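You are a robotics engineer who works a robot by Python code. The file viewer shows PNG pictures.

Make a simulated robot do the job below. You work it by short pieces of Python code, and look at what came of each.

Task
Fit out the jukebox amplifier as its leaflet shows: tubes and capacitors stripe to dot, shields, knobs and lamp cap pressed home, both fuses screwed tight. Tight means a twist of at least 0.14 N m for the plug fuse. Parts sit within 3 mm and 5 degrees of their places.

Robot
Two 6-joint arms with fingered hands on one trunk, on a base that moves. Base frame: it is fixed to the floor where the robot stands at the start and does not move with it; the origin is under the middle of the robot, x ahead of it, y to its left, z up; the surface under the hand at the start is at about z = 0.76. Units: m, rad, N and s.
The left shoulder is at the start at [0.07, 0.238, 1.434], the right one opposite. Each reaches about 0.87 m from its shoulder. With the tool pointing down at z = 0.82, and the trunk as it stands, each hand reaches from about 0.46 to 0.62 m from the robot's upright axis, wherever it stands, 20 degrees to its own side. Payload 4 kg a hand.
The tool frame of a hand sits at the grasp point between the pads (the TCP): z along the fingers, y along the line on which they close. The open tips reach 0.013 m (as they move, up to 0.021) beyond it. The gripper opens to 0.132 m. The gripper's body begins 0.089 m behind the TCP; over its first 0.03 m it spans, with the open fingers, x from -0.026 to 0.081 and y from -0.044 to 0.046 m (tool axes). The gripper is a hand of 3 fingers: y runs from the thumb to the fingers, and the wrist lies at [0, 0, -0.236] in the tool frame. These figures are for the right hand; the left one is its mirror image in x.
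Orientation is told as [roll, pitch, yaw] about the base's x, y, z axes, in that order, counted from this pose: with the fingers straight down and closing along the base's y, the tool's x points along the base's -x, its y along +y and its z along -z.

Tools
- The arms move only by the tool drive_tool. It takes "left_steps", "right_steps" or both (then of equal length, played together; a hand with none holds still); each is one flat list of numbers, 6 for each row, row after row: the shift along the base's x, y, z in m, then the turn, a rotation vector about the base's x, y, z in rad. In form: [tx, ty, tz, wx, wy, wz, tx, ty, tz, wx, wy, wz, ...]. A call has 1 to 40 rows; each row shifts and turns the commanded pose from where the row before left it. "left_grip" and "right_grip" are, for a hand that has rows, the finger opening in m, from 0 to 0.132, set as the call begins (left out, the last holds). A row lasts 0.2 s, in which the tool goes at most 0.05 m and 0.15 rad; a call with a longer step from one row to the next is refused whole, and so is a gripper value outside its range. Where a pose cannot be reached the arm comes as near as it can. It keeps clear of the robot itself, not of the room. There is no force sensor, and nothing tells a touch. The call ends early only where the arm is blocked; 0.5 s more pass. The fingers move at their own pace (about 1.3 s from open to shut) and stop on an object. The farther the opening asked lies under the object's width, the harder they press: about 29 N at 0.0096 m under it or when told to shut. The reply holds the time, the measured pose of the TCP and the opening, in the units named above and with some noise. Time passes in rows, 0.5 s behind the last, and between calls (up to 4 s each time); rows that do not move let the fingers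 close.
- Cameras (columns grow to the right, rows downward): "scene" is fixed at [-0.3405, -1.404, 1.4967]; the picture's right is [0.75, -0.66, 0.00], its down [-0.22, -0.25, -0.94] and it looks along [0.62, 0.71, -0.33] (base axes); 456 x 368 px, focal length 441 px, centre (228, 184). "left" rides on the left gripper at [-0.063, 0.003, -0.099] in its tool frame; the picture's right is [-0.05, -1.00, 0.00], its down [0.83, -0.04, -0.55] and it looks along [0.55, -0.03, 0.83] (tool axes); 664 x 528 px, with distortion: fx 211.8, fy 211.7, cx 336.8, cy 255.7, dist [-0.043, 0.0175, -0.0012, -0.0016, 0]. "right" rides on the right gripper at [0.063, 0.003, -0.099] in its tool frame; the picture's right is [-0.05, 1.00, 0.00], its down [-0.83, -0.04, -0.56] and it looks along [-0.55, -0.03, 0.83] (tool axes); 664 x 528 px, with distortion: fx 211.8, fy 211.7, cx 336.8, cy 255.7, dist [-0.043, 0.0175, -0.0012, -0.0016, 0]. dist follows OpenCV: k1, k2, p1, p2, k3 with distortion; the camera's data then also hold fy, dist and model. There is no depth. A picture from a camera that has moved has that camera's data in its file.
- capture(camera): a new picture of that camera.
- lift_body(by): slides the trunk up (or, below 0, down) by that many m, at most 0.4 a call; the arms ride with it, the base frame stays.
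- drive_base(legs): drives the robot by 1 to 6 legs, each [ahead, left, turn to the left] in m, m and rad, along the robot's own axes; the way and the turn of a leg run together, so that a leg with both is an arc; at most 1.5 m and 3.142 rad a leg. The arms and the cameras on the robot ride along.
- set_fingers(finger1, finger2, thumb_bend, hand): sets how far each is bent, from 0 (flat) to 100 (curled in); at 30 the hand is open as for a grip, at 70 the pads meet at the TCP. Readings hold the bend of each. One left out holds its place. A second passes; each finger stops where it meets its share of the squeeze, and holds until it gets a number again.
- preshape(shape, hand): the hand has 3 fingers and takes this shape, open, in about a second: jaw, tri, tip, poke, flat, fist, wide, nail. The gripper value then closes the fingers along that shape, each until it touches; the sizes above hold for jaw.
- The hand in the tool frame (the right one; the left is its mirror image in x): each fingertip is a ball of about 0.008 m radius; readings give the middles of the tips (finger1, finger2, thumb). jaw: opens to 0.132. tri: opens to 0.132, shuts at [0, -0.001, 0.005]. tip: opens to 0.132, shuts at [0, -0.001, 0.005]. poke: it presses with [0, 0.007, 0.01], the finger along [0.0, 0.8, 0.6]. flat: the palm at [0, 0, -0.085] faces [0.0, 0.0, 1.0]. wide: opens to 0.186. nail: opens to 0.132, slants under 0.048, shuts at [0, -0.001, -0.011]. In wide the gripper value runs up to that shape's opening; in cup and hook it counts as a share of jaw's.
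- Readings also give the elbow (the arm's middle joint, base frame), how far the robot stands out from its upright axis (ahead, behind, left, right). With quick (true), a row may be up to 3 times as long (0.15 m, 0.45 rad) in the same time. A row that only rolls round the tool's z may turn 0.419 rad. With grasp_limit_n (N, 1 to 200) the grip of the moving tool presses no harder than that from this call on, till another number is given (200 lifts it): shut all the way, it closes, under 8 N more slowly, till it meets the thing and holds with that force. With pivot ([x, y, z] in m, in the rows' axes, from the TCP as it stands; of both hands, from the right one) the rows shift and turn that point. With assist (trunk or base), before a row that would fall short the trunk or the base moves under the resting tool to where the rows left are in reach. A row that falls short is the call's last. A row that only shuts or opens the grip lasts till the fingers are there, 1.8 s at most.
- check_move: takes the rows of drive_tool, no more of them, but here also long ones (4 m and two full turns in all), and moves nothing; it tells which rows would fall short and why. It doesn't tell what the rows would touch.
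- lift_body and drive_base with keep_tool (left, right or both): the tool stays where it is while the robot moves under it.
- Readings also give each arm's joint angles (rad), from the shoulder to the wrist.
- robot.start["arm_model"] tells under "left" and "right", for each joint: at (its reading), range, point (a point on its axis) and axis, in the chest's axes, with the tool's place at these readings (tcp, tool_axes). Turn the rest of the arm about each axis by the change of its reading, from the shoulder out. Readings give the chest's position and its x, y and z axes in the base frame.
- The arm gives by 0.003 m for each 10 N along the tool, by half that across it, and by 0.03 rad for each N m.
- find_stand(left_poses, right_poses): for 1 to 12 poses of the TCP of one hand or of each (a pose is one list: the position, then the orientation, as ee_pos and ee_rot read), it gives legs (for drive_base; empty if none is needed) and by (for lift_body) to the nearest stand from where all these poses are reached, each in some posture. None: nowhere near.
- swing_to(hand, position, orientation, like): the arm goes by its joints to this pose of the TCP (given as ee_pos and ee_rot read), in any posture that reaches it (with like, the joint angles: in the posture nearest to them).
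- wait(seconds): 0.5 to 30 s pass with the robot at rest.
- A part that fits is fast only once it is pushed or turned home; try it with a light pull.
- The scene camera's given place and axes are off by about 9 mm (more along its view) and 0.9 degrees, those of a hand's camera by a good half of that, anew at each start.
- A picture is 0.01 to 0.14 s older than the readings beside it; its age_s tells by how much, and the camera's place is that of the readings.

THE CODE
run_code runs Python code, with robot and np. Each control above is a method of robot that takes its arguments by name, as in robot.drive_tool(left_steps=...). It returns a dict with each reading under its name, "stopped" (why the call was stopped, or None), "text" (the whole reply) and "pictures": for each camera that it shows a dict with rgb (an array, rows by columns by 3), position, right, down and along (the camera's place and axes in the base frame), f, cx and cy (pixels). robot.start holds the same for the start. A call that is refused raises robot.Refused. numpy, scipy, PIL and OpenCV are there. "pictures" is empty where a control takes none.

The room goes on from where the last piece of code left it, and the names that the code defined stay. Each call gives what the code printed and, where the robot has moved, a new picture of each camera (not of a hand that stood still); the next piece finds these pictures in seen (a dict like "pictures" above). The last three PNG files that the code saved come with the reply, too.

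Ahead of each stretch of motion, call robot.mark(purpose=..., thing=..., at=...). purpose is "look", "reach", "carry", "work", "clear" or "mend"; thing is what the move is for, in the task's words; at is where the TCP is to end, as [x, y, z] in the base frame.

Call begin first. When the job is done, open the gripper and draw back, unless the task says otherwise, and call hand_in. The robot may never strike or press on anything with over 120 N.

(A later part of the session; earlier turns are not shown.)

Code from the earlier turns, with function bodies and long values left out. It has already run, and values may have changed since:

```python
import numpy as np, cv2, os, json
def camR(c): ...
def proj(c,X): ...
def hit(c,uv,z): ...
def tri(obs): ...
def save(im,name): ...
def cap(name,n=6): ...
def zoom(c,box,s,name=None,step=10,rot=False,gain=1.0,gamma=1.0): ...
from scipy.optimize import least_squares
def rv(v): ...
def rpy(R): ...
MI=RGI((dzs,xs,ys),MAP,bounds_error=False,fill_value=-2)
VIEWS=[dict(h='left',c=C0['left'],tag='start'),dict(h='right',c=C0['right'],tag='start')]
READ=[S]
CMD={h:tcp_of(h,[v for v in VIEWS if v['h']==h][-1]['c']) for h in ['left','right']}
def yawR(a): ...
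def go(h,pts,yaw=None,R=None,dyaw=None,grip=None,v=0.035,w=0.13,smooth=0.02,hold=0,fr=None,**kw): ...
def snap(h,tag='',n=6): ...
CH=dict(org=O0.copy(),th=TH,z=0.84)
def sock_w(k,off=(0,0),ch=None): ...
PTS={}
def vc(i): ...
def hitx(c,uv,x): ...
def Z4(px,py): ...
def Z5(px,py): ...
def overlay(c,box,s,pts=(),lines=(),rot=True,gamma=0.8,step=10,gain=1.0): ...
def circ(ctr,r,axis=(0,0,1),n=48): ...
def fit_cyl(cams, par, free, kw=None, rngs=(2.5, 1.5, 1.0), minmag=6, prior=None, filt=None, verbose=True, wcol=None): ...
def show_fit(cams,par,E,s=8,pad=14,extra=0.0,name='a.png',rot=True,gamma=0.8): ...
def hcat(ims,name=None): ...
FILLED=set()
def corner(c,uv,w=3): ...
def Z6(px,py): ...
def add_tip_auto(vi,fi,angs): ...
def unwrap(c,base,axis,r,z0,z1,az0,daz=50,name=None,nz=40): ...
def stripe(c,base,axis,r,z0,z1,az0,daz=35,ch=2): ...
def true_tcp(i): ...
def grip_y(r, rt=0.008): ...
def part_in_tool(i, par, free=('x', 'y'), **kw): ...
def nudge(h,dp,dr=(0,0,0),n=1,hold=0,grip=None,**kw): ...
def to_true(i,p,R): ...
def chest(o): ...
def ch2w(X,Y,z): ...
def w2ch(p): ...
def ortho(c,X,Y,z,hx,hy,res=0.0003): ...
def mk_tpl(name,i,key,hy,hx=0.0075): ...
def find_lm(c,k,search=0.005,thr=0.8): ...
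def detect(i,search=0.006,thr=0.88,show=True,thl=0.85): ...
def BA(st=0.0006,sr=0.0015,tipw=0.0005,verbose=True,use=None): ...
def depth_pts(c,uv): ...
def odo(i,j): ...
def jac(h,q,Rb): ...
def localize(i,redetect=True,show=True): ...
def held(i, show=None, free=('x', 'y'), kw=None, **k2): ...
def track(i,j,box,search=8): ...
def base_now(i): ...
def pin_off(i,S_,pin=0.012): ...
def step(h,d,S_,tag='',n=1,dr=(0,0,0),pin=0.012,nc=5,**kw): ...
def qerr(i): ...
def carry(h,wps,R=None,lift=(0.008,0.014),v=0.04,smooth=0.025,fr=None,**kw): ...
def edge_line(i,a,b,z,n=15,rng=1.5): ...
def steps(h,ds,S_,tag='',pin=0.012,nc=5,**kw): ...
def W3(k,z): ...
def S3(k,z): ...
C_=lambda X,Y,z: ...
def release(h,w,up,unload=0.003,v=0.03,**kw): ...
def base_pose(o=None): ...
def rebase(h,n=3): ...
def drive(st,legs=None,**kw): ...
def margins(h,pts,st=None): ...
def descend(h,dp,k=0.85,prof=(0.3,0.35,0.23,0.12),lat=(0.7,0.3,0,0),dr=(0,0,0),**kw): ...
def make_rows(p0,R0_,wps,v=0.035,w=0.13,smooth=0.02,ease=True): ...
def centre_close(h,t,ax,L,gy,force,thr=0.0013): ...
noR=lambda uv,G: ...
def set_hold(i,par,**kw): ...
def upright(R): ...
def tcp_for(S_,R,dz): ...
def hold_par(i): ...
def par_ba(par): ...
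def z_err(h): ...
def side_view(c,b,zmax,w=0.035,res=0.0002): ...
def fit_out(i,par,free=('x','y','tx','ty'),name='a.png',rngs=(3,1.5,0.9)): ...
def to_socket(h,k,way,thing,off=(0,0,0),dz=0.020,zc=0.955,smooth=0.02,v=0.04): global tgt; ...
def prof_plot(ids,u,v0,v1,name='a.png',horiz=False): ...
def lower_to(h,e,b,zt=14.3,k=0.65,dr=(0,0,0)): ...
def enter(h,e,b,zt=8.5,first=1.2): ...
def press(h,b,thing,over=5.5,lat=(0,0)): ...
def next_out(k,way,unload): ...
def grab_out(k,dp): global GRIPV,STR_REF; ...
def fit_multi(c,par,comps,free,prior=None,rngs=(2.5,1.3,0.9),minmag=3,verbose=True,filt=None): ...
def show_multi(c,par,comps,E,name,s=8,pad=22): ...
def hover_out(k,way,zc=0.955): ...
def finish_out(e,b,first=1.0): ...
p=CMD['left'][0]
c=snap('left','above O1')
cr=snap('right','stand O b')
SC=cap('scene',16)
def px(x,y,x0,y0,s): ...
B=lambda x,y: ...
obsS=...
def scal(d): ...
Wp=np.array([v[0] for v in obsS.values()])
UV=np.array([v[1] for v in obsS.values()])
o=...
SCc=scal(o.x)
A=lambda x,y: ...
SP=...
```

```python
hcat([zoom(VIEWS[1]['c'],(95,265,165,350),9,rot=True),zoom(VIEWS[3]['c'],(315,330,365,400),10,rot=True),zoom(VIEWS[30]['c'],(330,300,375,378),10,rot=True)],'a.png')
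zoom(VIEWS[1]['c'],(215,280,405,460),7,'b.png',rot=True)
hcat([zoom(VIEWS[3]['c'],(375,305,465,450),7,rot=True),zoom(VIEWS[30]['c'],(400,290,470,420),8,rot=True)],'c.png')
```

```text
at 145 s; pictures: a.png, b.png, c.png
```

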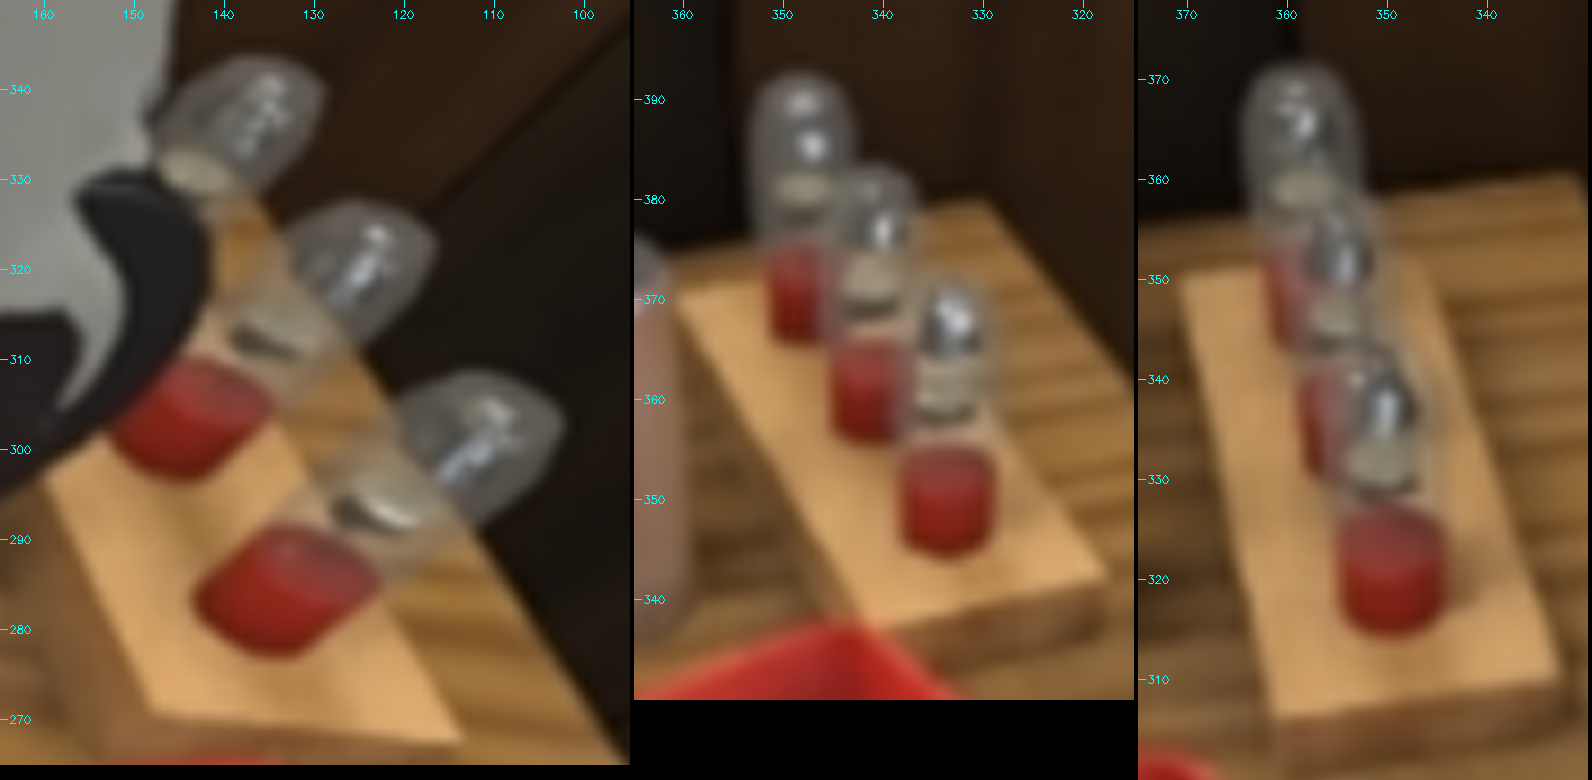

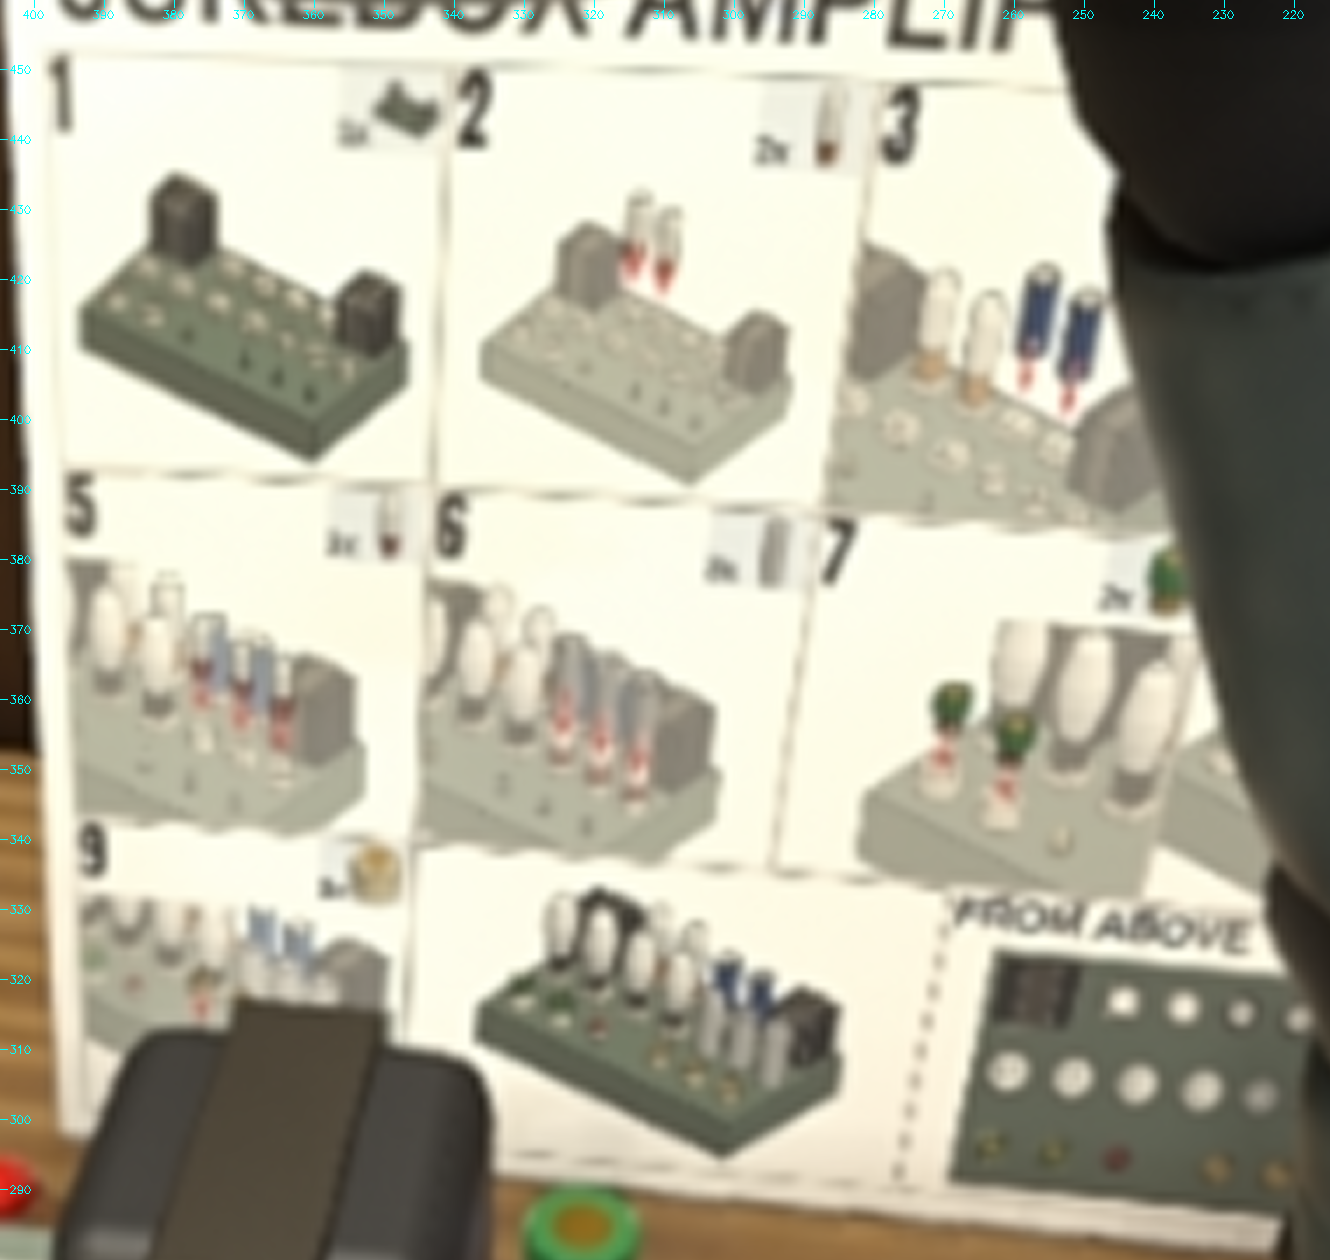

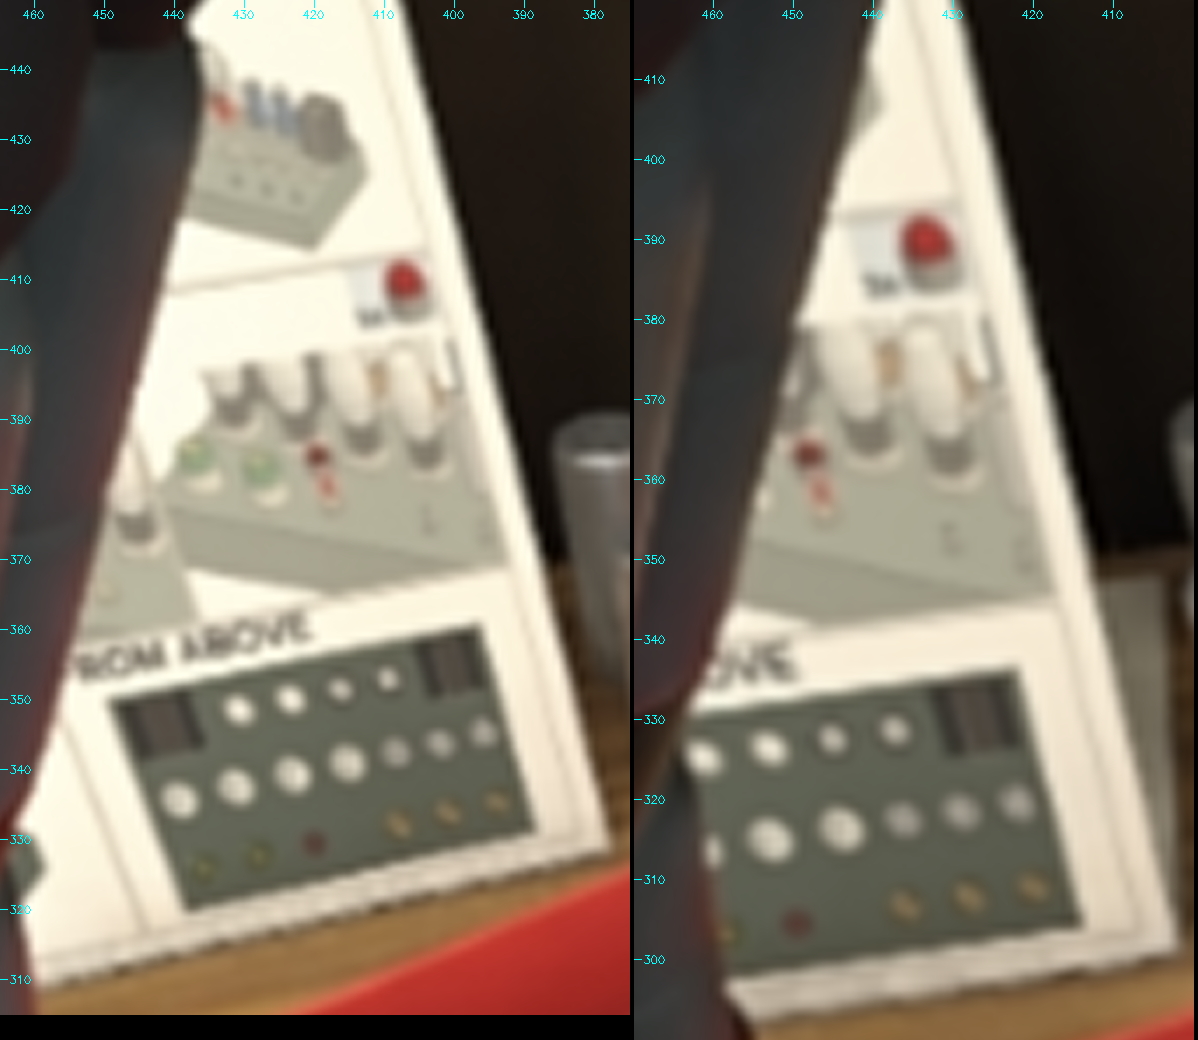

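```python
print(READ[-1]['text'])
for i in (3,30,51,82): 
    localize(i)
hcat([zoom(VIEWS[82]['c'],(270,170,480,420),4,rot=True)],'a.png')
hcat([zoom(VIEWS[82]['c'],(300,0,664,200),3,rot=True,gamma=0.6,step=20)],'b.png')
zoom(SC,(0,200,456,368),3,'c.png',gamma=0.55,step=20)
```

```text
clock: 144.6
left_ee_pos: [0.6164, 0.0505, 1.0062]
left_ee_rot: [0.001, -0.013, 2.179]
left_gripper_width: 0.0577
left_shape: jaw
left_bend: [53.0, 53.0, 52.0]
left_fingertips: [[-0.0116, 0.037, 0.0051], [0.0121, 0.036, 0.0049], [-0.0003, -0.0375, 0.0042]]
left_joint angles: [0.279, 0.367, 0.0, 1.672, 0.377, -1.955, -1.726]
left_elbow: [0.4, 0.2629, 1.1582]
right_ee_pos: [0.1382, -0.4737, 1.003]
right_ee_rot: [0.0, 0.001, -0.767]
right_gripper_width: 0.132
right_shape: jaw
right_bend: [30.0, 30.0, 30.0]
right_fingertips: [[0.0113, 0.074, 0.0054], [-0.0119, 0.0742, 0.005], [-0.0001, -0.0753, 0.0041]]
right_joint angles: [0.337, 0.354, 0.0, 1.58, 0.356, -1.915, -1.567]
right_elbow: [-0.0756, -0.2523, 1.1579]
left joints allow a turn about the tool's z of: [1.222, -4.712]
trunk travel left (down, up): [-0.88, 0.06]
robot x, y, heading: [0.0247, 0.1355, -0.769]
stands out: [0.544, 0.256, 0.426, 0.444]
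chest position: [0.0253, 0.1333, 1.4351]
chest axes: [[0.7196, -0.6944, -0.0024], [0.6944, 0.7196, 0.0], [0.0018, -0.0017, 1.0]]
   loc n=7 rms 0.06 dv [-0.1  0.3  0.1  0.3  0.2  0.1]
   no landmarks
   loc n=3 rms 0.04 dv [-0.1 -0.2 -0.2 -0.3  0.1 -0.1]
   loc n=3 rms 0.05 dv [-0.3 -0.6 -1.  -1.   1.1 -0.7]
at 145 s; pictures: a.png, b.png, c.png
```

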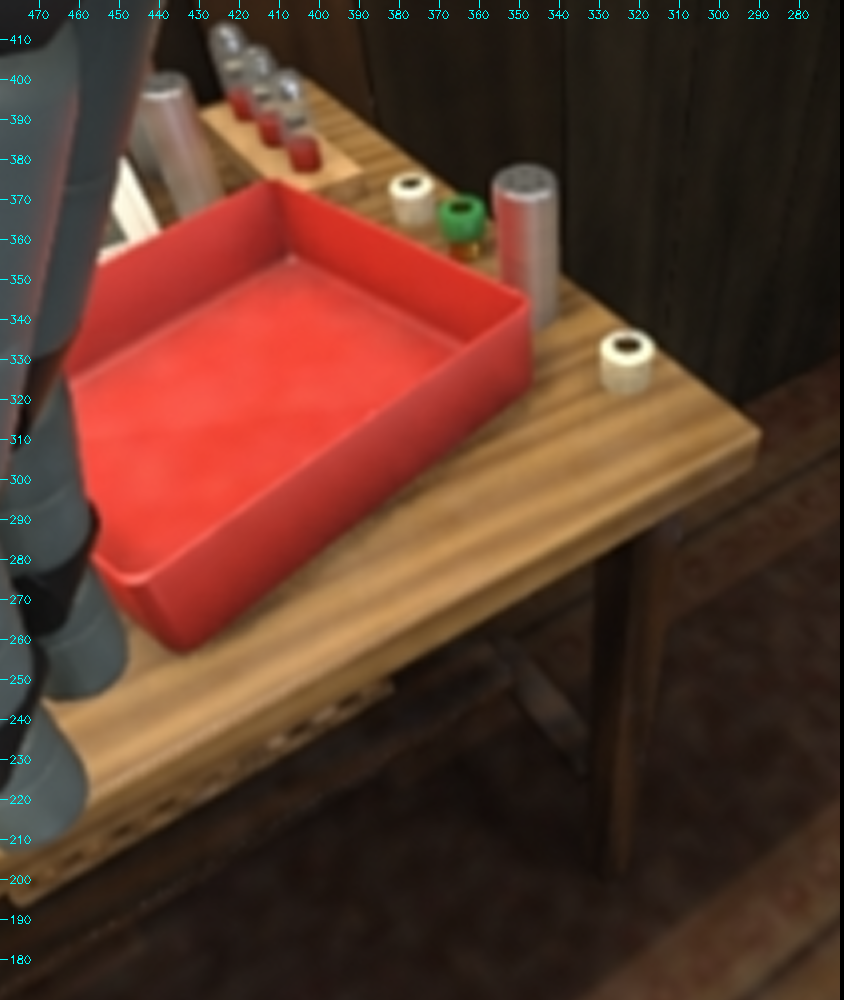

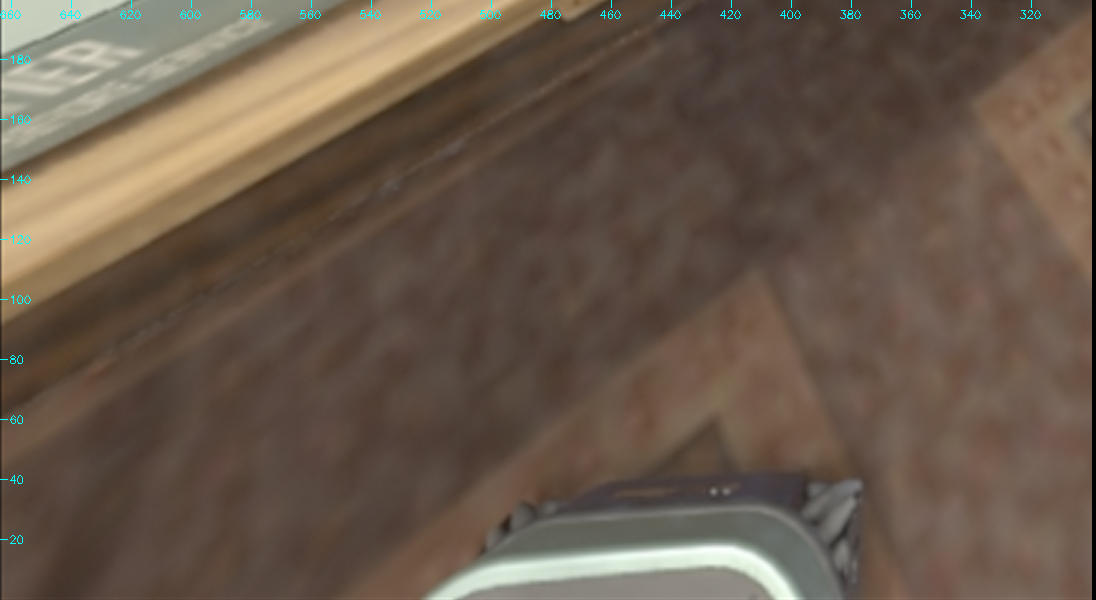

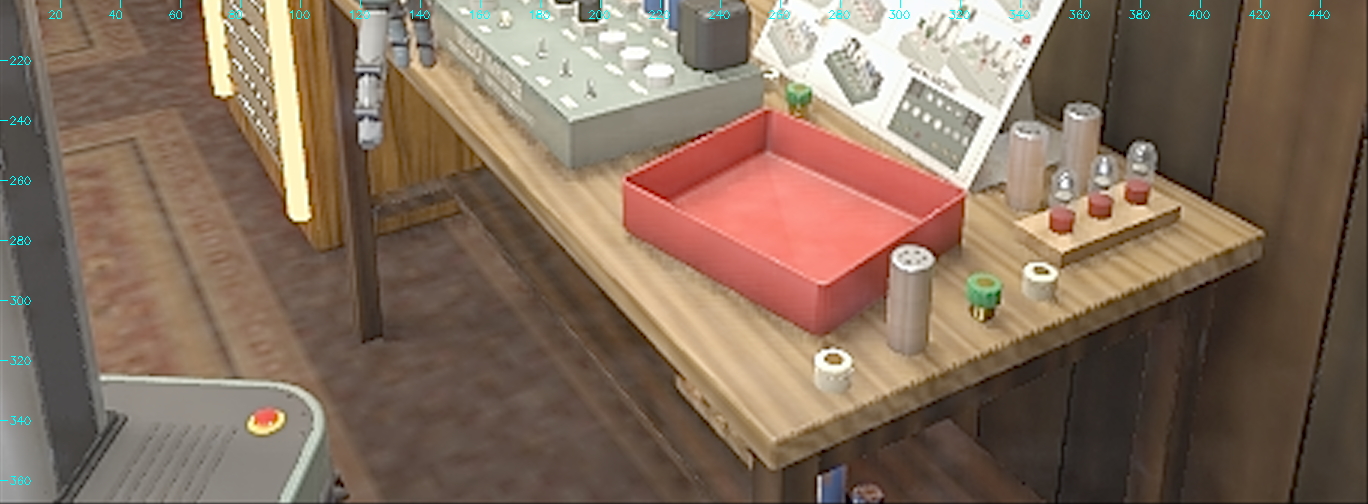

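```python
c82=vc(82)
print('leg foot',hit(c82,(327,201),0).round(3),'table corner',hit(c82,(289.7,311.5),0.761).round(3),hit(SCc,(258.5,346.5),0.761).round(3),hit(vc(3),(202,215),0.761).round(3))
print('left leg',hit(SCc,(123.5,313),0).round(3))
print('edge',hit(c82,(470,219),0.761).round(3),hit(c82,(640,122),0.761).round(3))
zoom(VIEWS[30]['c'],(255,160,415,380),5,'a.png',rot=True)
zoom(VIEWS[3]['c'],(225,235,395,400),6,'b.png',rot=True)
```

```text
leg foot [ 0.329 -0.751  0.   ] table corner [ 0.284 -0.791  0.761] [ 0.289 -0.796  0.761] [ 0.285 -0.791  0.761]
left leg [ 0.562  0.514 -0.   ]
edge [ 0.37  -0.379  0.761] [ 0.401 -0.153  0.761]
at 145 s; pictures: a.png, b.png
```

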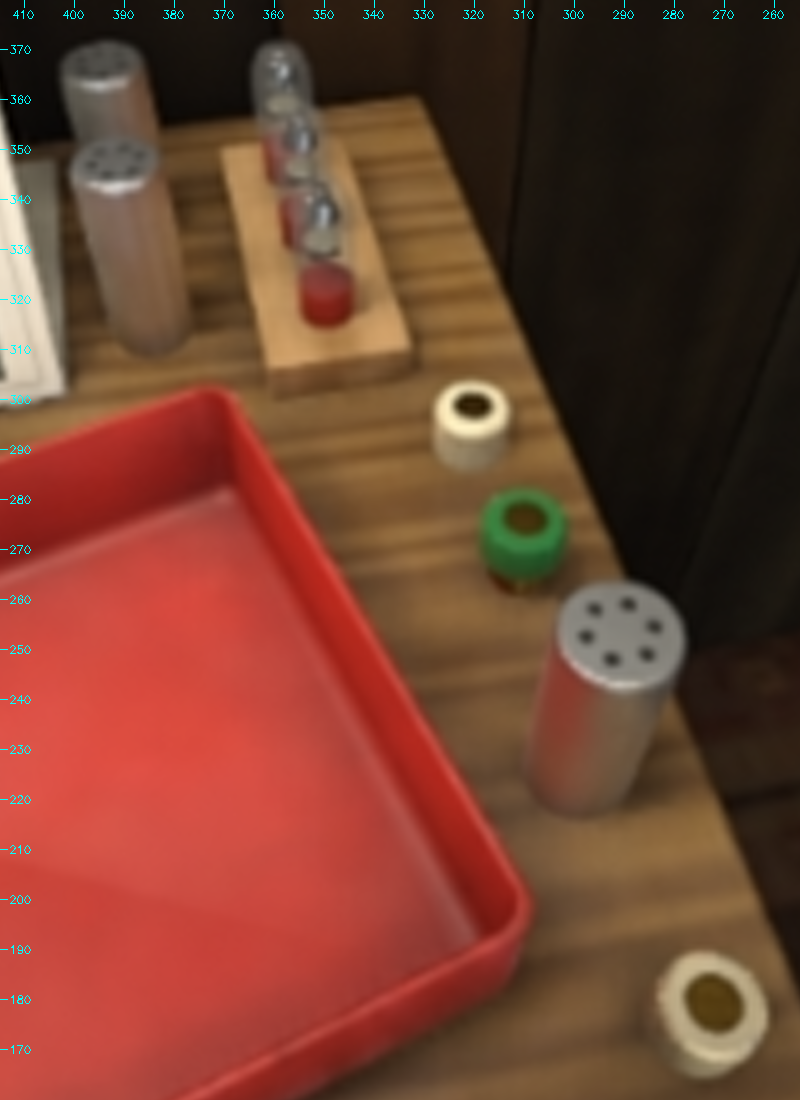

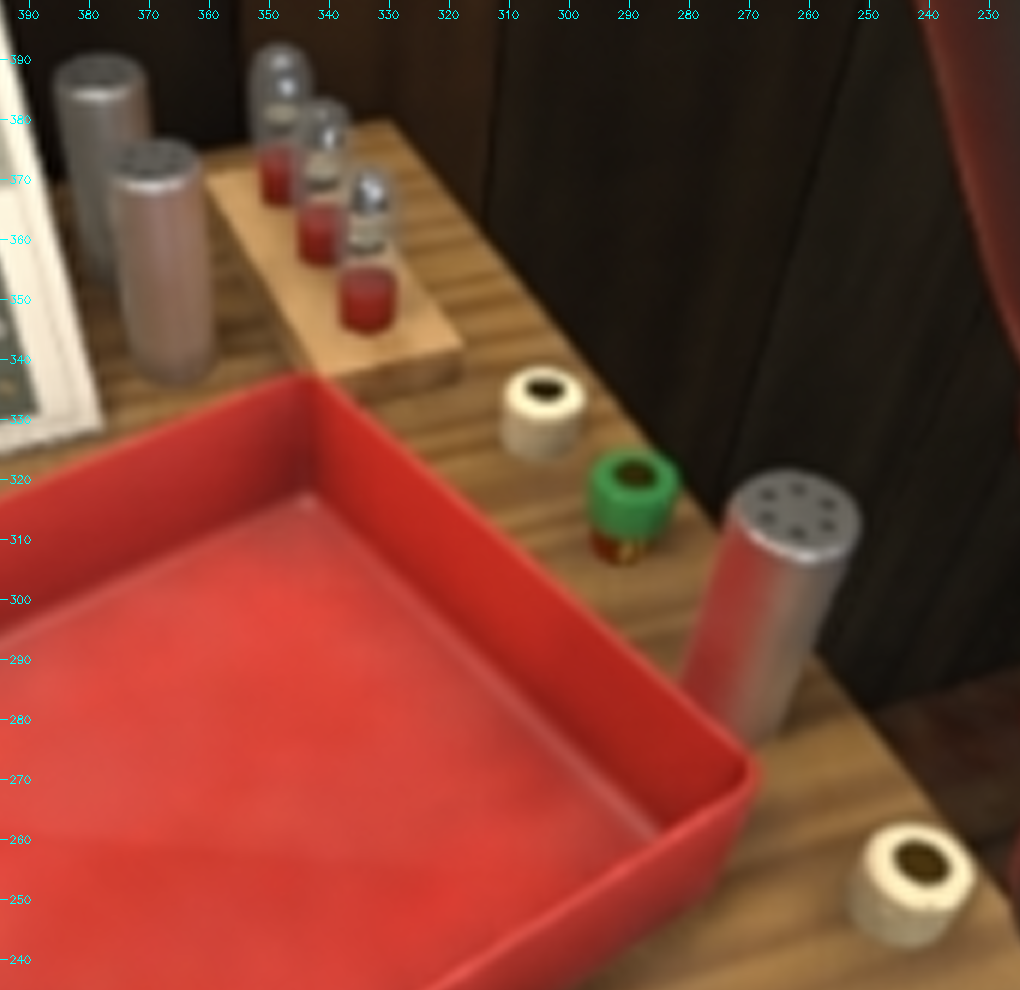

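```python
def pr(x,y,box,s):  # pixel of a rotated zoom -> picture pixel
    x0,y0,x1,y1=box;W=int((x1-x0)*s);H=int((y1-y0)*s);return np.array([x0+(W-1-x)/s,y0+(H-1-y)/s])
a30=lambda x,y:(vc(30),pr(x,y,(255,160,415,380),5));a3=lambda x,y:(vc(3),pr(x,y,(225,235,395,400),6));a82=lambda x,y:(vc(82),pr(x,y,(270,170,480,420),4))
aS=lambda x,y:(SCc,A(x,y))
a1=lambda x,y:(vc(1),pr(x,y,(95,265,165,350),9))
OB={'knob1':[a30(714,1003),a3(921,862),a82(627,345),aS(194,731)],
'sh1':[a30(620,632),a3(798,511),a82(525,180),aS(380,495)],
'fuse1':[a30(524,519),a3(636,473),a82(461,207),aS(546,552)],
'knob2':[a30(473,405),a3(545,389),a82(410,183),aS(677,526)],
'sh2':[a30(116,160),a3(155,161),a82(165,83),aS(652,197)],
'sh3':[a30(103,62),a3(102,73),aS(775,153)],
'p1b':[a30(327,281),a3(368,284),a82(302,142),aS(727,391),a1(316,562)],
'p2b':[a3(323,216),aS(818,358),a1(213,390)],
'p3b':[a3(281,158),aS(904,325)],
'rackFR':[a30(411,347),a3(462,343),a82(362,170),aS(727,484),a1(461,740)],
'rackFL':[a30(267,367),aS(617,417),a1(154,708)],
'rackBL':[a30(222,148),a3(206,175),a82(201,114)],
'trayBR':[a30(216,388),a3(310,374),a82(273,181),aS(503,343)],
'trayFR':[a30(527,908),a3(756,770),a82(529,301),aS(165,556)],
'leafBR':[a30(66,393),a3(103,428)],
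}
PP={}
for k,v in OB.items():
    X,e=tri(v);PP[k]=X;print(k,X.round(4),(w2ch(X)*1e3).round(0),[tuple(a) for a in np.array(e).tolist()])
```

```text
knob1 [ 0.3767 -0.7743  0.7845] [-100. -671.  785.] [(-0.3, 1.0), (0.3, -0.2), (-0.2, -0.0), (-0.4, 0.0)]
sh1 [ 0.4676 -0.7805  0.8501] [  -9. -662.  850.] [(-0.6, 1.2), (0.4, -0.2), (-0.2, -0.2), (-0.4, 0.0)]
fuse1 [ 0.5526 -0.7982  0.7971] [  78. -665.  797.] [(-0.5, 1.0), (0.4, -0.4), (-0.1, -0.0), (-0.3, 0.1)]
knob2 [ 0.6248 -0.8107  0.7847] [ 151. -665.  785.] [(-0.1, 0.7), (0.3, -0.2), (-0.3, -0.1), (-0.2, 0.1)]
sh2 [ 0.7475 -0.7034  0.8514] [ 254. -538.  851.] [(-0.9, 0.4), (0.1, -0.2), (0.4, -0.1), (-0.2, -0.1)]
sh3 [ 0.8265 -0.7152  0.8518] [ 333. -536.  852.] [(-0.4, 0.5), (0.3, -0.2), (-0.2, 0.1)]
p1b [ 0.7078 -0.7763  0.7992] [ 227. -616.  799.] [(0.0, 1.0), (0.3, 0.3), (-0.2, -0.4), (-0.2, 0.2), (-0.2, -0.5)]
p2b [ 0.7634 -0.786   0.7993] [ 283. -617.  799.] [(0.3, -0.0), (0.1, 0.1), (-0.4, 0.0)]
p3b [ 0.8174 -0.7949  0.7999] [ 338. -616.  800.] [(0.0, 0.0), (-0.0, 0.0)]
rackFR [ 0.6728 -0.8024  0.7809] [ 197. -648.  781.] [(-0.0, 1.0), (0.3, -0.3), (-0.3, -0.3), (-0.2, 0.0), (-0.1, -0.1)]
rackFL [ 0.6837 -0.7392  0.78  ] [ 197. -584.  780.] [(-0.3, 0.4), (-0.1, -0.2), (0.5, -0.4)]
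rackBL [ 0.8463 -0.7678  0.7847] [ 362. -584.  785.] [(-0.1, 0.2), (0.2, -0.5), (-0.1, 0.3)]
trayBR [ 0.6377 -0.7085  0.8195] [ 146. -562.  820.] [(-0.8, 0.6), (0.6, -0.3), (-0.1, 0.1), (-0.3, 0.1)]
trayFR [ 0.4117 -0.7266  0.8209] [ -73. -618.  821.] [(-0.3, -0.2), (0.1, -0.5), (0.0, -0.0), (0.3, -0.3)]
leafBR [ 0.7133 -0.6527  0.7692] [ 211. -494.  769.] [(0.0, 0.1), (-0.0, -0.0)]
at 145 s; pictures: none, as the robot has not moved
```

```python
print([ (g_[0].round(3),g_[-1].round(3),len(g_)) for g_ in MI.grid])
import matplotlib
```

```text
[(np.float64(-0.5), np.float64(-0.05), 19), (np.float64(0.1), np.float64(0.71), 62), (np.float64(-0.1), np.float64(0.84), 95)]
Traceback (most recent call last):
  File "code119", line 3, in <module>
    import matplotlib
ModuleNotFoundError: No module named 'matplotlib'
at 145 s; pictures: none, as the robot has not moved
```

```python
am=robot.start['arm_model']['right']
print(am if not isinstance(am,dict) else {k:v for k,v in am.items()})
ims=[]
for dz in (-0.45,-0.40,-0.35,-0.30,-0.25):
    X,Y=np.meshgrid(np.arange(0.75,-0.2,-0.005),np.arange(0.0,0.9,0.005),indexing='ij')
    m=MI(np.stack([np.full(X.shape,dz),X,Y],-1))
    im=np.zeros(X.shape+(3,),np.uint8);im[m>0]=(120,60,0);im[m>0.05]=(0,160,0);im[m>0.15]=(0,255,0)
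    im[::20,:]//=2;im[:,::20]//=2;im[10::20,:,2]=200;im[:,::20,2]=200
    ims.append(cv2.resize(im,None,fx=1.6,fy=1.6,interpolation=cv2.INTER_NEAREST))
hcat(ims,'a.png')
```

```text
{'at': [0.33423, 0.35552, 0.0, 1.58249, 0.35675, -1.9141, -1.56696], 'range': [[-1.15192, 2.96706], [-0.40143, 2.56563], [0.0, 0.0], [0.03491, 2.51327], [-2.86234, 2.86234], [-2.00713, 2.00713], [-3.00197, 3.00197]], 'point': [[0.0657, -0.1669, 0.0008], [0.0657, -0.2367, 0.0008], [0.0956, -0.2702, -0.0842], [0.1934, -0.3484, -0.2728], [0.2979, -0.3584, -0.2647], [0.4995, -0.3575, -0.1915], [0.4998, -0.3575, -0.2465]], 'axis': [[0.0, -1.0, 0.0007], [-0.9437, -0.0002, -0.3308], [0.0, 0.0, 0.0], [-0.1151, -0.9372, 0.3291], [0.94, 0.0043, 0.3411], [0.0042, -1.0, 0.0009], [0.0047, -0.0009, -1.0]], 'slides': [False, False, False, False, False, False, False], 'tcp': [0.5007, -0.3577, -0.4279], 'tool_axes': [[-1.0, -0.0004, -0.0047], [-0.0004, 1.0, -0.0009], [0.0047, -0.0009, -1.0]]}
at 145 s; pictures: a.png
```

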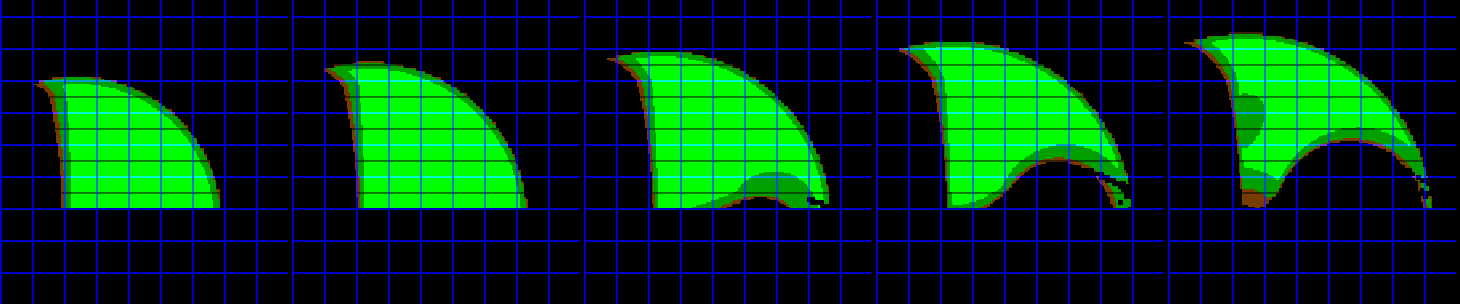

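```python
LEGS=np.array([[0.329,-0.751],[0.562,0.514]])
def clear(gx,gy,a):
    out=[]
    for L in LEGS:
        dx=L[0]-gx;dy=L[1]-gy;lx=np.cos(a)*dx+np.sin(a)*dy;ly=-np.sin(a)*dx+np.cos(a)*dy
        qx=np.abs(lx)-0.256+0.03;qy=np.abs(ly)-0.24+0.03
        out.append(np.hypot(np.maximum(qx,0),np.maximum(qy,0))+np.minimum(np.maximum(qx,qy),0)-0.03-0.028)
    cx=gx-0.09*np.cos(a);cy=gy-0.09*np.sin(a);X=w2ch(np.stack([cx,cy,0*cx],-1))[...,0]
    Xb=w2ch(np.stack([gx,gy,0*gx],-1))[...,0]+0.256*abs(np.cos(a-CH['th']))+0.24*abs(np.sin(a-CH['th']))
    return np.minimum(*out),-0.187-X,Xb
def stand2(h,pts,angs,Hs=(1.36,1.39,1.42,1.45,1.48),xr=(-0.1,0.42),yr=(-0.9,0.2),legc=0.04,colc=0.15,xb=0.03):
    pts=np.array(pts)
    gx0,gy0=np.meshgrid(np.arange(*xr,0.005),np.arange(*yr,0.005),indexing='ij');gx0=gx0.ravel();gy0=gy0.ravel()
    for a in angs:
        l,c,X=clear(gx0,gy0,a);ok=(l>legc)&(c>colc)&(X<xb);gx=gx0[ok];gy=gy0[ok];bb=None
        for H in Hs:
            dx=pts[None,:,0]-gx[:,None];dy=pts[None,:,1]-gy[:,None]
            lx=np.cos(a)*dx+np.sin(a)*dy;ly=-np.sin(a)*dx+np.cos(a)*dy
            if h=='right': ly=-ly
            m=MI(np.stack([np.broadcast_to(pts[:,2]+0.236-H,lx.shape),lx,ly],-1))
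            i=m.min(1).argmax()
            if bb is None or m[i].min()>bb[0]: bb=(m[i].min(),a,gx[i],gy[i],H,m[i].round(2),np.round(clear(gx[i],gy[i],a),3))
        print(np.round(bb[:5],3),bb[5],bb[6])
Z=lambda p,z:np.array([p[0],p[1],z])
pre=[Z(PP[k],0.825) for k in('p1b','p2b','p3b')];shs=[Z(PP[k],0.825) for k in('sh1','sh2','sh3')]
soc=lambda z,ks=('P1','P2','P3'):[Z(sock_w(k),z) for k in ks]
stand2('right',pre+soc(0.885)+soc(0.93),np.arange(0.2,1.5,0.1))
print()
stand2('right',shs+soc(0.905)+soc(0.99),np.arange(0.2,1.5,0.1))
```

```text
[-2.    0.2  -0.1  -0.9   1.36] [-2. -2. -2. -2. -2. -2. -2. -2. -2.] [ 0.166  0.444 -0.222]
[-2.    0.3  -0.1  -0.9   1.36] [-2. -2. -2. -2. -2. -2. -2. -2. -2.] [ 0.17   0.441 -0.21 ]
[-1.279  0.4    0.255 -0.19   1.36 ] [-0.72  0.15 -1.28 -1.03 -0.27  0.1  -1.28 -0.44 -0.16] [0.278 0.208 0.025]
[-0.948  0.5    0.2   -0.255  1.36 ] [-0.61  0.14 -0.79 -0.69 -0.21  0.13 -0.95 -0.31 -0.03] [ 0.229  0.246 -0.013]
[-0.354  0.6    0.08  -0.495  1.36 ] [ 0.24  0.26 -0.32 -0.23 -0.26 -0.22 -0.35 -0.3  -0.27] [ 0.084  0.317 -0.089]
[-0.115  0.7    0.065 -0.54   1.36 ] [ 0.21  0.26 -0.03 -0.05 -0.09 -0.09 -0.08 -0.11 -0.11] [ 0.063  0.318 -0.098]
[ 0.054  0.8    0.055 -0.57   1.36 ] [0.16 0.22 0.07 0.1  0.07 0.08 0.08 0.05 0.05] [ 0.055  0.315 -0.109]
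[ 0.099  0.9    0.075 -0.575  1.39 ] [0.12 0.17 0.13 0.16 0.14 0.18 0.14 0.13 0.1 ] [ 0.04   0.287 -0.098]
[ 0.057  1.     0.03  -0.64   1.36 ] [0.06 0.15 0.06 0.09 0.29 0.22 0.18 0.2  0.09] [ 0.044  0.312 -0.144]
[-0.118  1.1    0.025 -0.665  1.36 ] [-0.12  0.06  0.07  0.09  0.29  0.23  0.18  0.2   0.1 ] [ 0.042  0.304 -0.16 ]
[-0.263  1.2    0.035 -0.655  1.39 ] [-0.13 -0.11 -0.26  0.2   0.33  0.3   0.27  0.22  0.17] [ 0.041  0.287 -0.171]
[-1.171  1.3    0.01  -0.705  1.36 ] [-1.17  0.   -0.74  0.11  0.3   0.28  0.19  0.23  0.17] [ 0.052  0.295 -0.209]
[-1.804  1.4    0.005 -0.76   1.36 ] [-1.71  0.01 -1.73 -1.8   0.22  0.33 -0.36  0.26  0.23] [ 0.05   0.281 -0.228]

[-2.    0.2  -0.1  -0.9   1.36] [-1.31 -2.   -2.   -2.   -2.   -2.   -2.   -2.   -2.  ] [ 0.166  0.444 -0.222]
[-1.98  0.3   0.18 -0.25  1.39] [-1.94  0.24 -1.94 -1.49 -0.72 -0.17 -1.98 -1.18 -0.36] [ 0.255  0.276 -0.046]
[-1.788  0.4    0.135 -0.335  1.39 ] [-0.81  0.26 -1.78 -1.29 -0.71 -0.26 -1.79 -1.18 -0.51] [ 0.191  0.302 -0.068]
[-1.35   0.5    0.095 -0.43   1.36 ] [-1.1   0.32 -1.28 -0.94 -0.63 -0.31 -1.35 -1.02 -0.58] [ 0.126  0.32  -0.086]
[-0.591  0.6    0.075 -0.51   1.36 ] [-0.59  0.33 -0.55 -0.23 -0.26 -0.25 -0.57 -0.47 -0.32] [ 0.074  0.32  -0.091]
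[-0.157  0.7    0.065 -0.57   1.36 ] [-0.06  0.34  0.03 -0.05 -0.11 -0.13 -0.09 -0.14 -0.16] [ 0.041  0.313 -0.093]
[-0.15   0.8    0.07  -0.575  1.39 ] [-0.09  0.3  -0.15  0.06  0.01  0.01  0.02 -0.02 -0.04] [ 0.04   0.3   -0.093]
[-0.754  0.9    0.045 -0.61   1.39 ] [-0.33  0.28 -0.75  0.12  0.22  0.22  0.22  0.1  -0.01] [ 0.042  0.311 -0.121]
[-1.253  1.     0.04  -0.63   1.39 ] [-1.25  0.23 -0.73  0.15  0.32  0.23  0.22  0.08 -0.01] [ 0.041  0.304 -0.136]
[-2.     1.1   -0.1   -0.515  1.36 ] [-2.   -2.   -2.    0.26  0.31  0.33  0.14  0.1   0.17] [ 0.221  0.453 -0.309]
[-2.     1.2   -0.1   -0.565  1.36 ] [-2.   -2.   -2.    0.21  0.33  0.32  0.18  0.14  0.21] [ 0.199  0.436 -0.319]
[-2.     1.3   -0.1   -0.615  1.36 ] [-2.   -2.   -2.    0.15  0.3   0.29  0.22  0.18  0.22] [ 0.182  0.418 -0.333]
[-2.     1.4   -0.1   -0.675  1.36 ] [-2.   -2.   -2.   -1.31  0.23  0.28  0.14  0.23  0.21] [ 0.168  0.399 -0.346]
at 145 s; pictures: none, as the robot has not moved
```

```python
for i in (2,29,43,40): print(i,true_tcp(i)[0].round(3),np.degrees(rpy(true_tcp(i)[1])).round(1))
hcat([zoom(VIEWS[i]['c'],(0,0,664,528),1.2,rot=True,step=40) for i in (2,29)],'a.png')
hcat([zoom(VIEWS[i]['c'],(0,0,664,528),1.2,rot=True,step=40) for i in (43,34)],'b.png')
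hcat([zoom(VIEWS[i]['c'],(0,0,664,528),1.2,rot=True,step=40,gamma=0.6) for i in (82,3)],'c.png')
```

```text
2 [ 0.66  -0.135  1.089] [  0.1   0.2 -28. ]
29 [ 0.675 -0.158  0.988] [  0.1  -0.2 145. ]
43 [ 0.653 -0.25   0.936] [  0.8   0.9 125.1]
40 [0.68  0.191 0.882] [  0.3  -0.  125.2]
at 145 s; pictures: a.png, b.png, c.png
```

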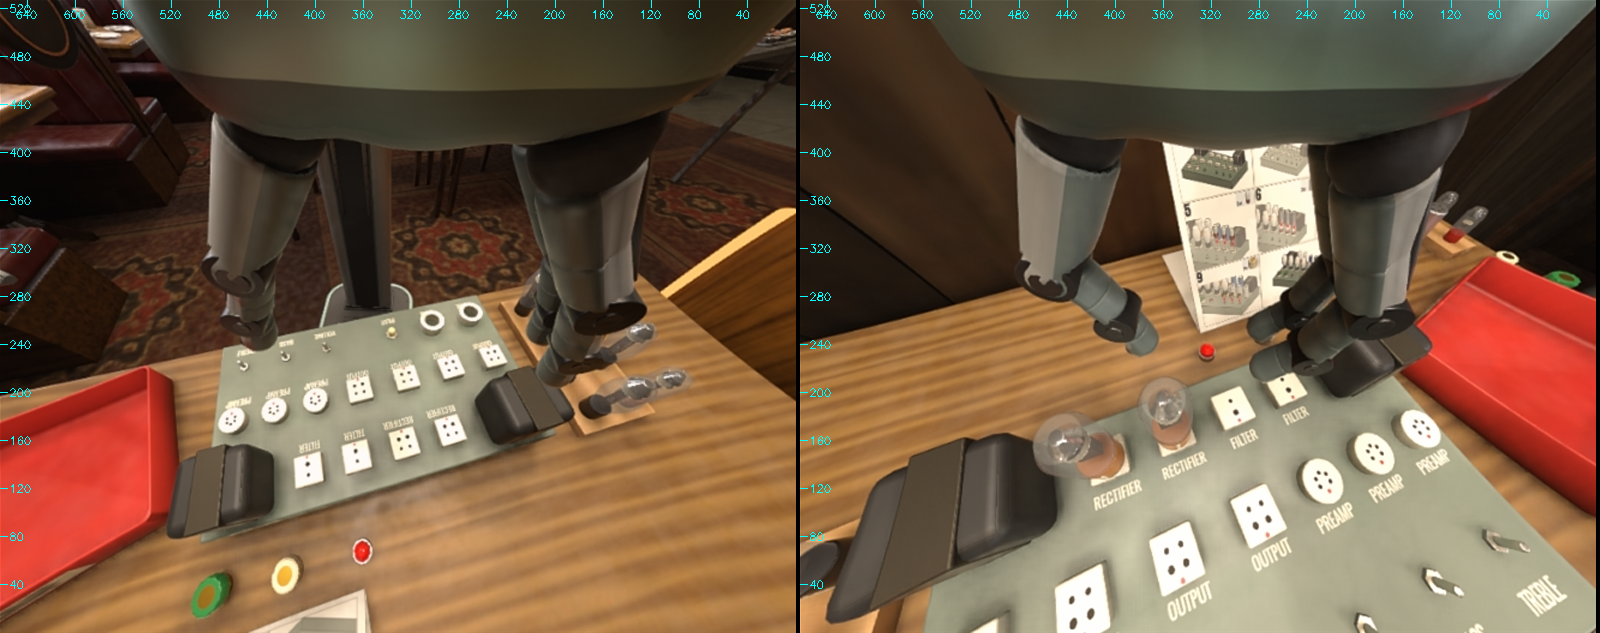

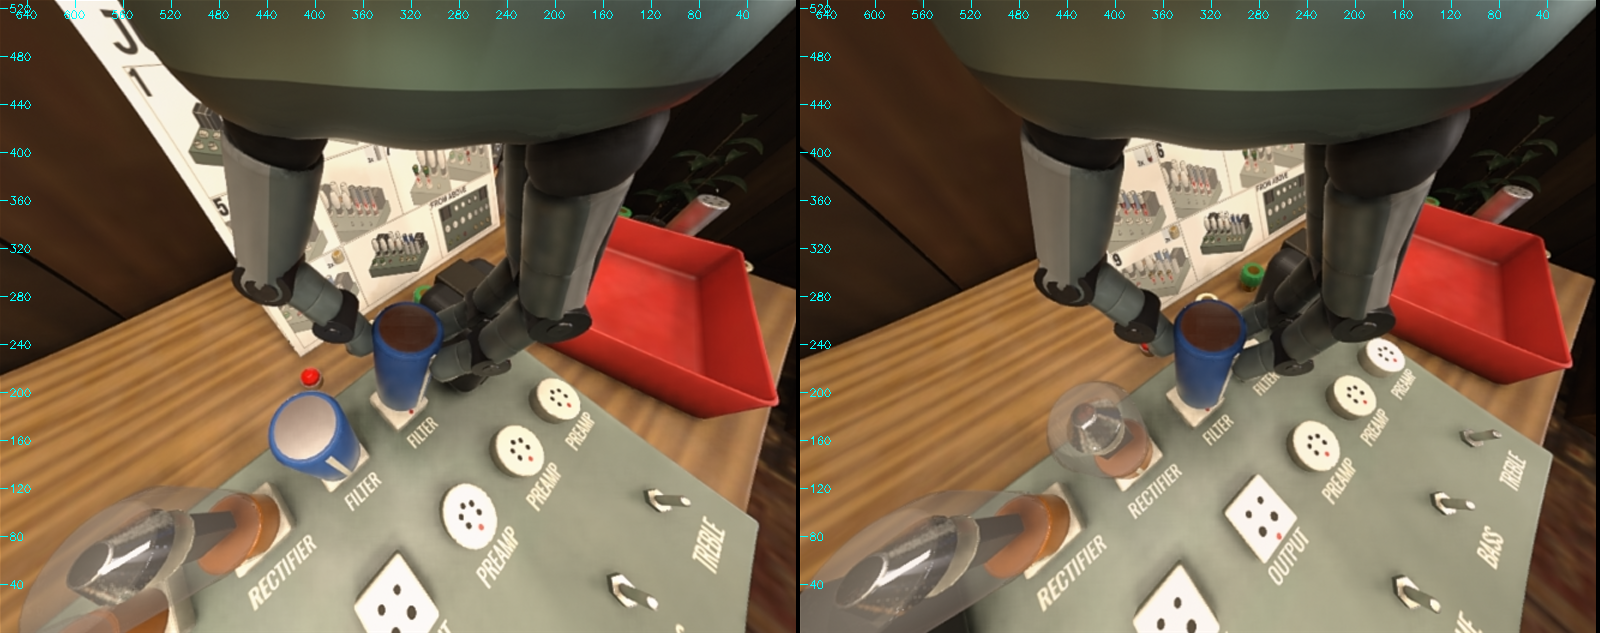

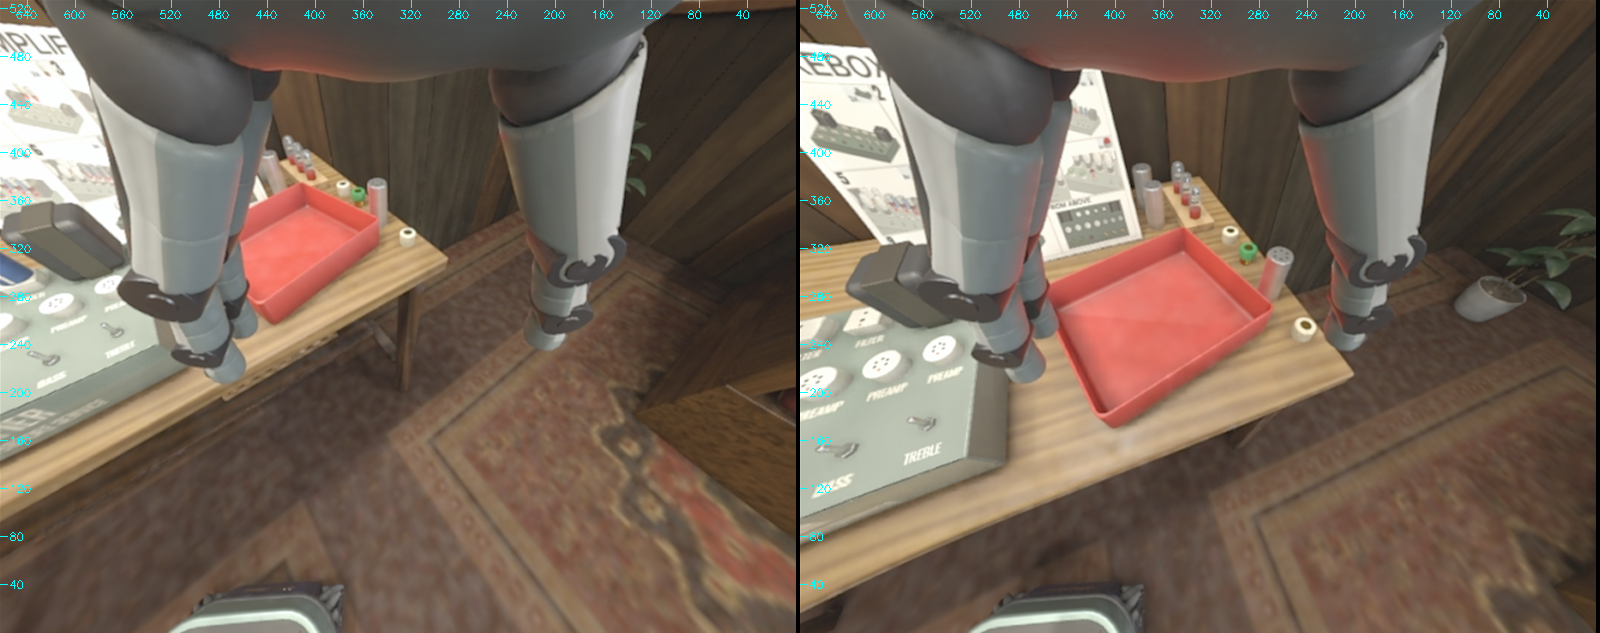

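```python
print('booth',hit(vc(82),(130,182),0).round(2),hit(vc(82),(10,95),0).round(2),hit(vc(82),(60,290),0).round(2), hit(vc(2),(558,278),0).round(2))
zoom(VIEWS[2]['c'],(340,0,520,100),8,'a.png',rot=True)
hcat([zoom(VIEWS[29]['c'],(305,220,345,270),10,rot=True),zoom(VIEWS[43]['c'],(385,195,430,245),10,rot=True),zoom(VIEWS[34]['c'],(270,265,345,315),10,rot=True)],'b.png')
hcat([zoom(VIEWS[1]['c'],(385,270,425,310),10,rot=True),zoom(VIEWS[1]['c'],(300,262,345,300),10,rot=True),zoom(VIEWS[1]['c'],(385,440,425,480),10,rot=True)],'c.png')
```

```text
booth [-0.48 -1.38  0.  ] [-0.9  -1.32  0.  ] [-0.62 -2.57  0.  ] [-0.9  -1.28  0.  ]
at 145 s; pictures: a.png, b.png, c.png
```

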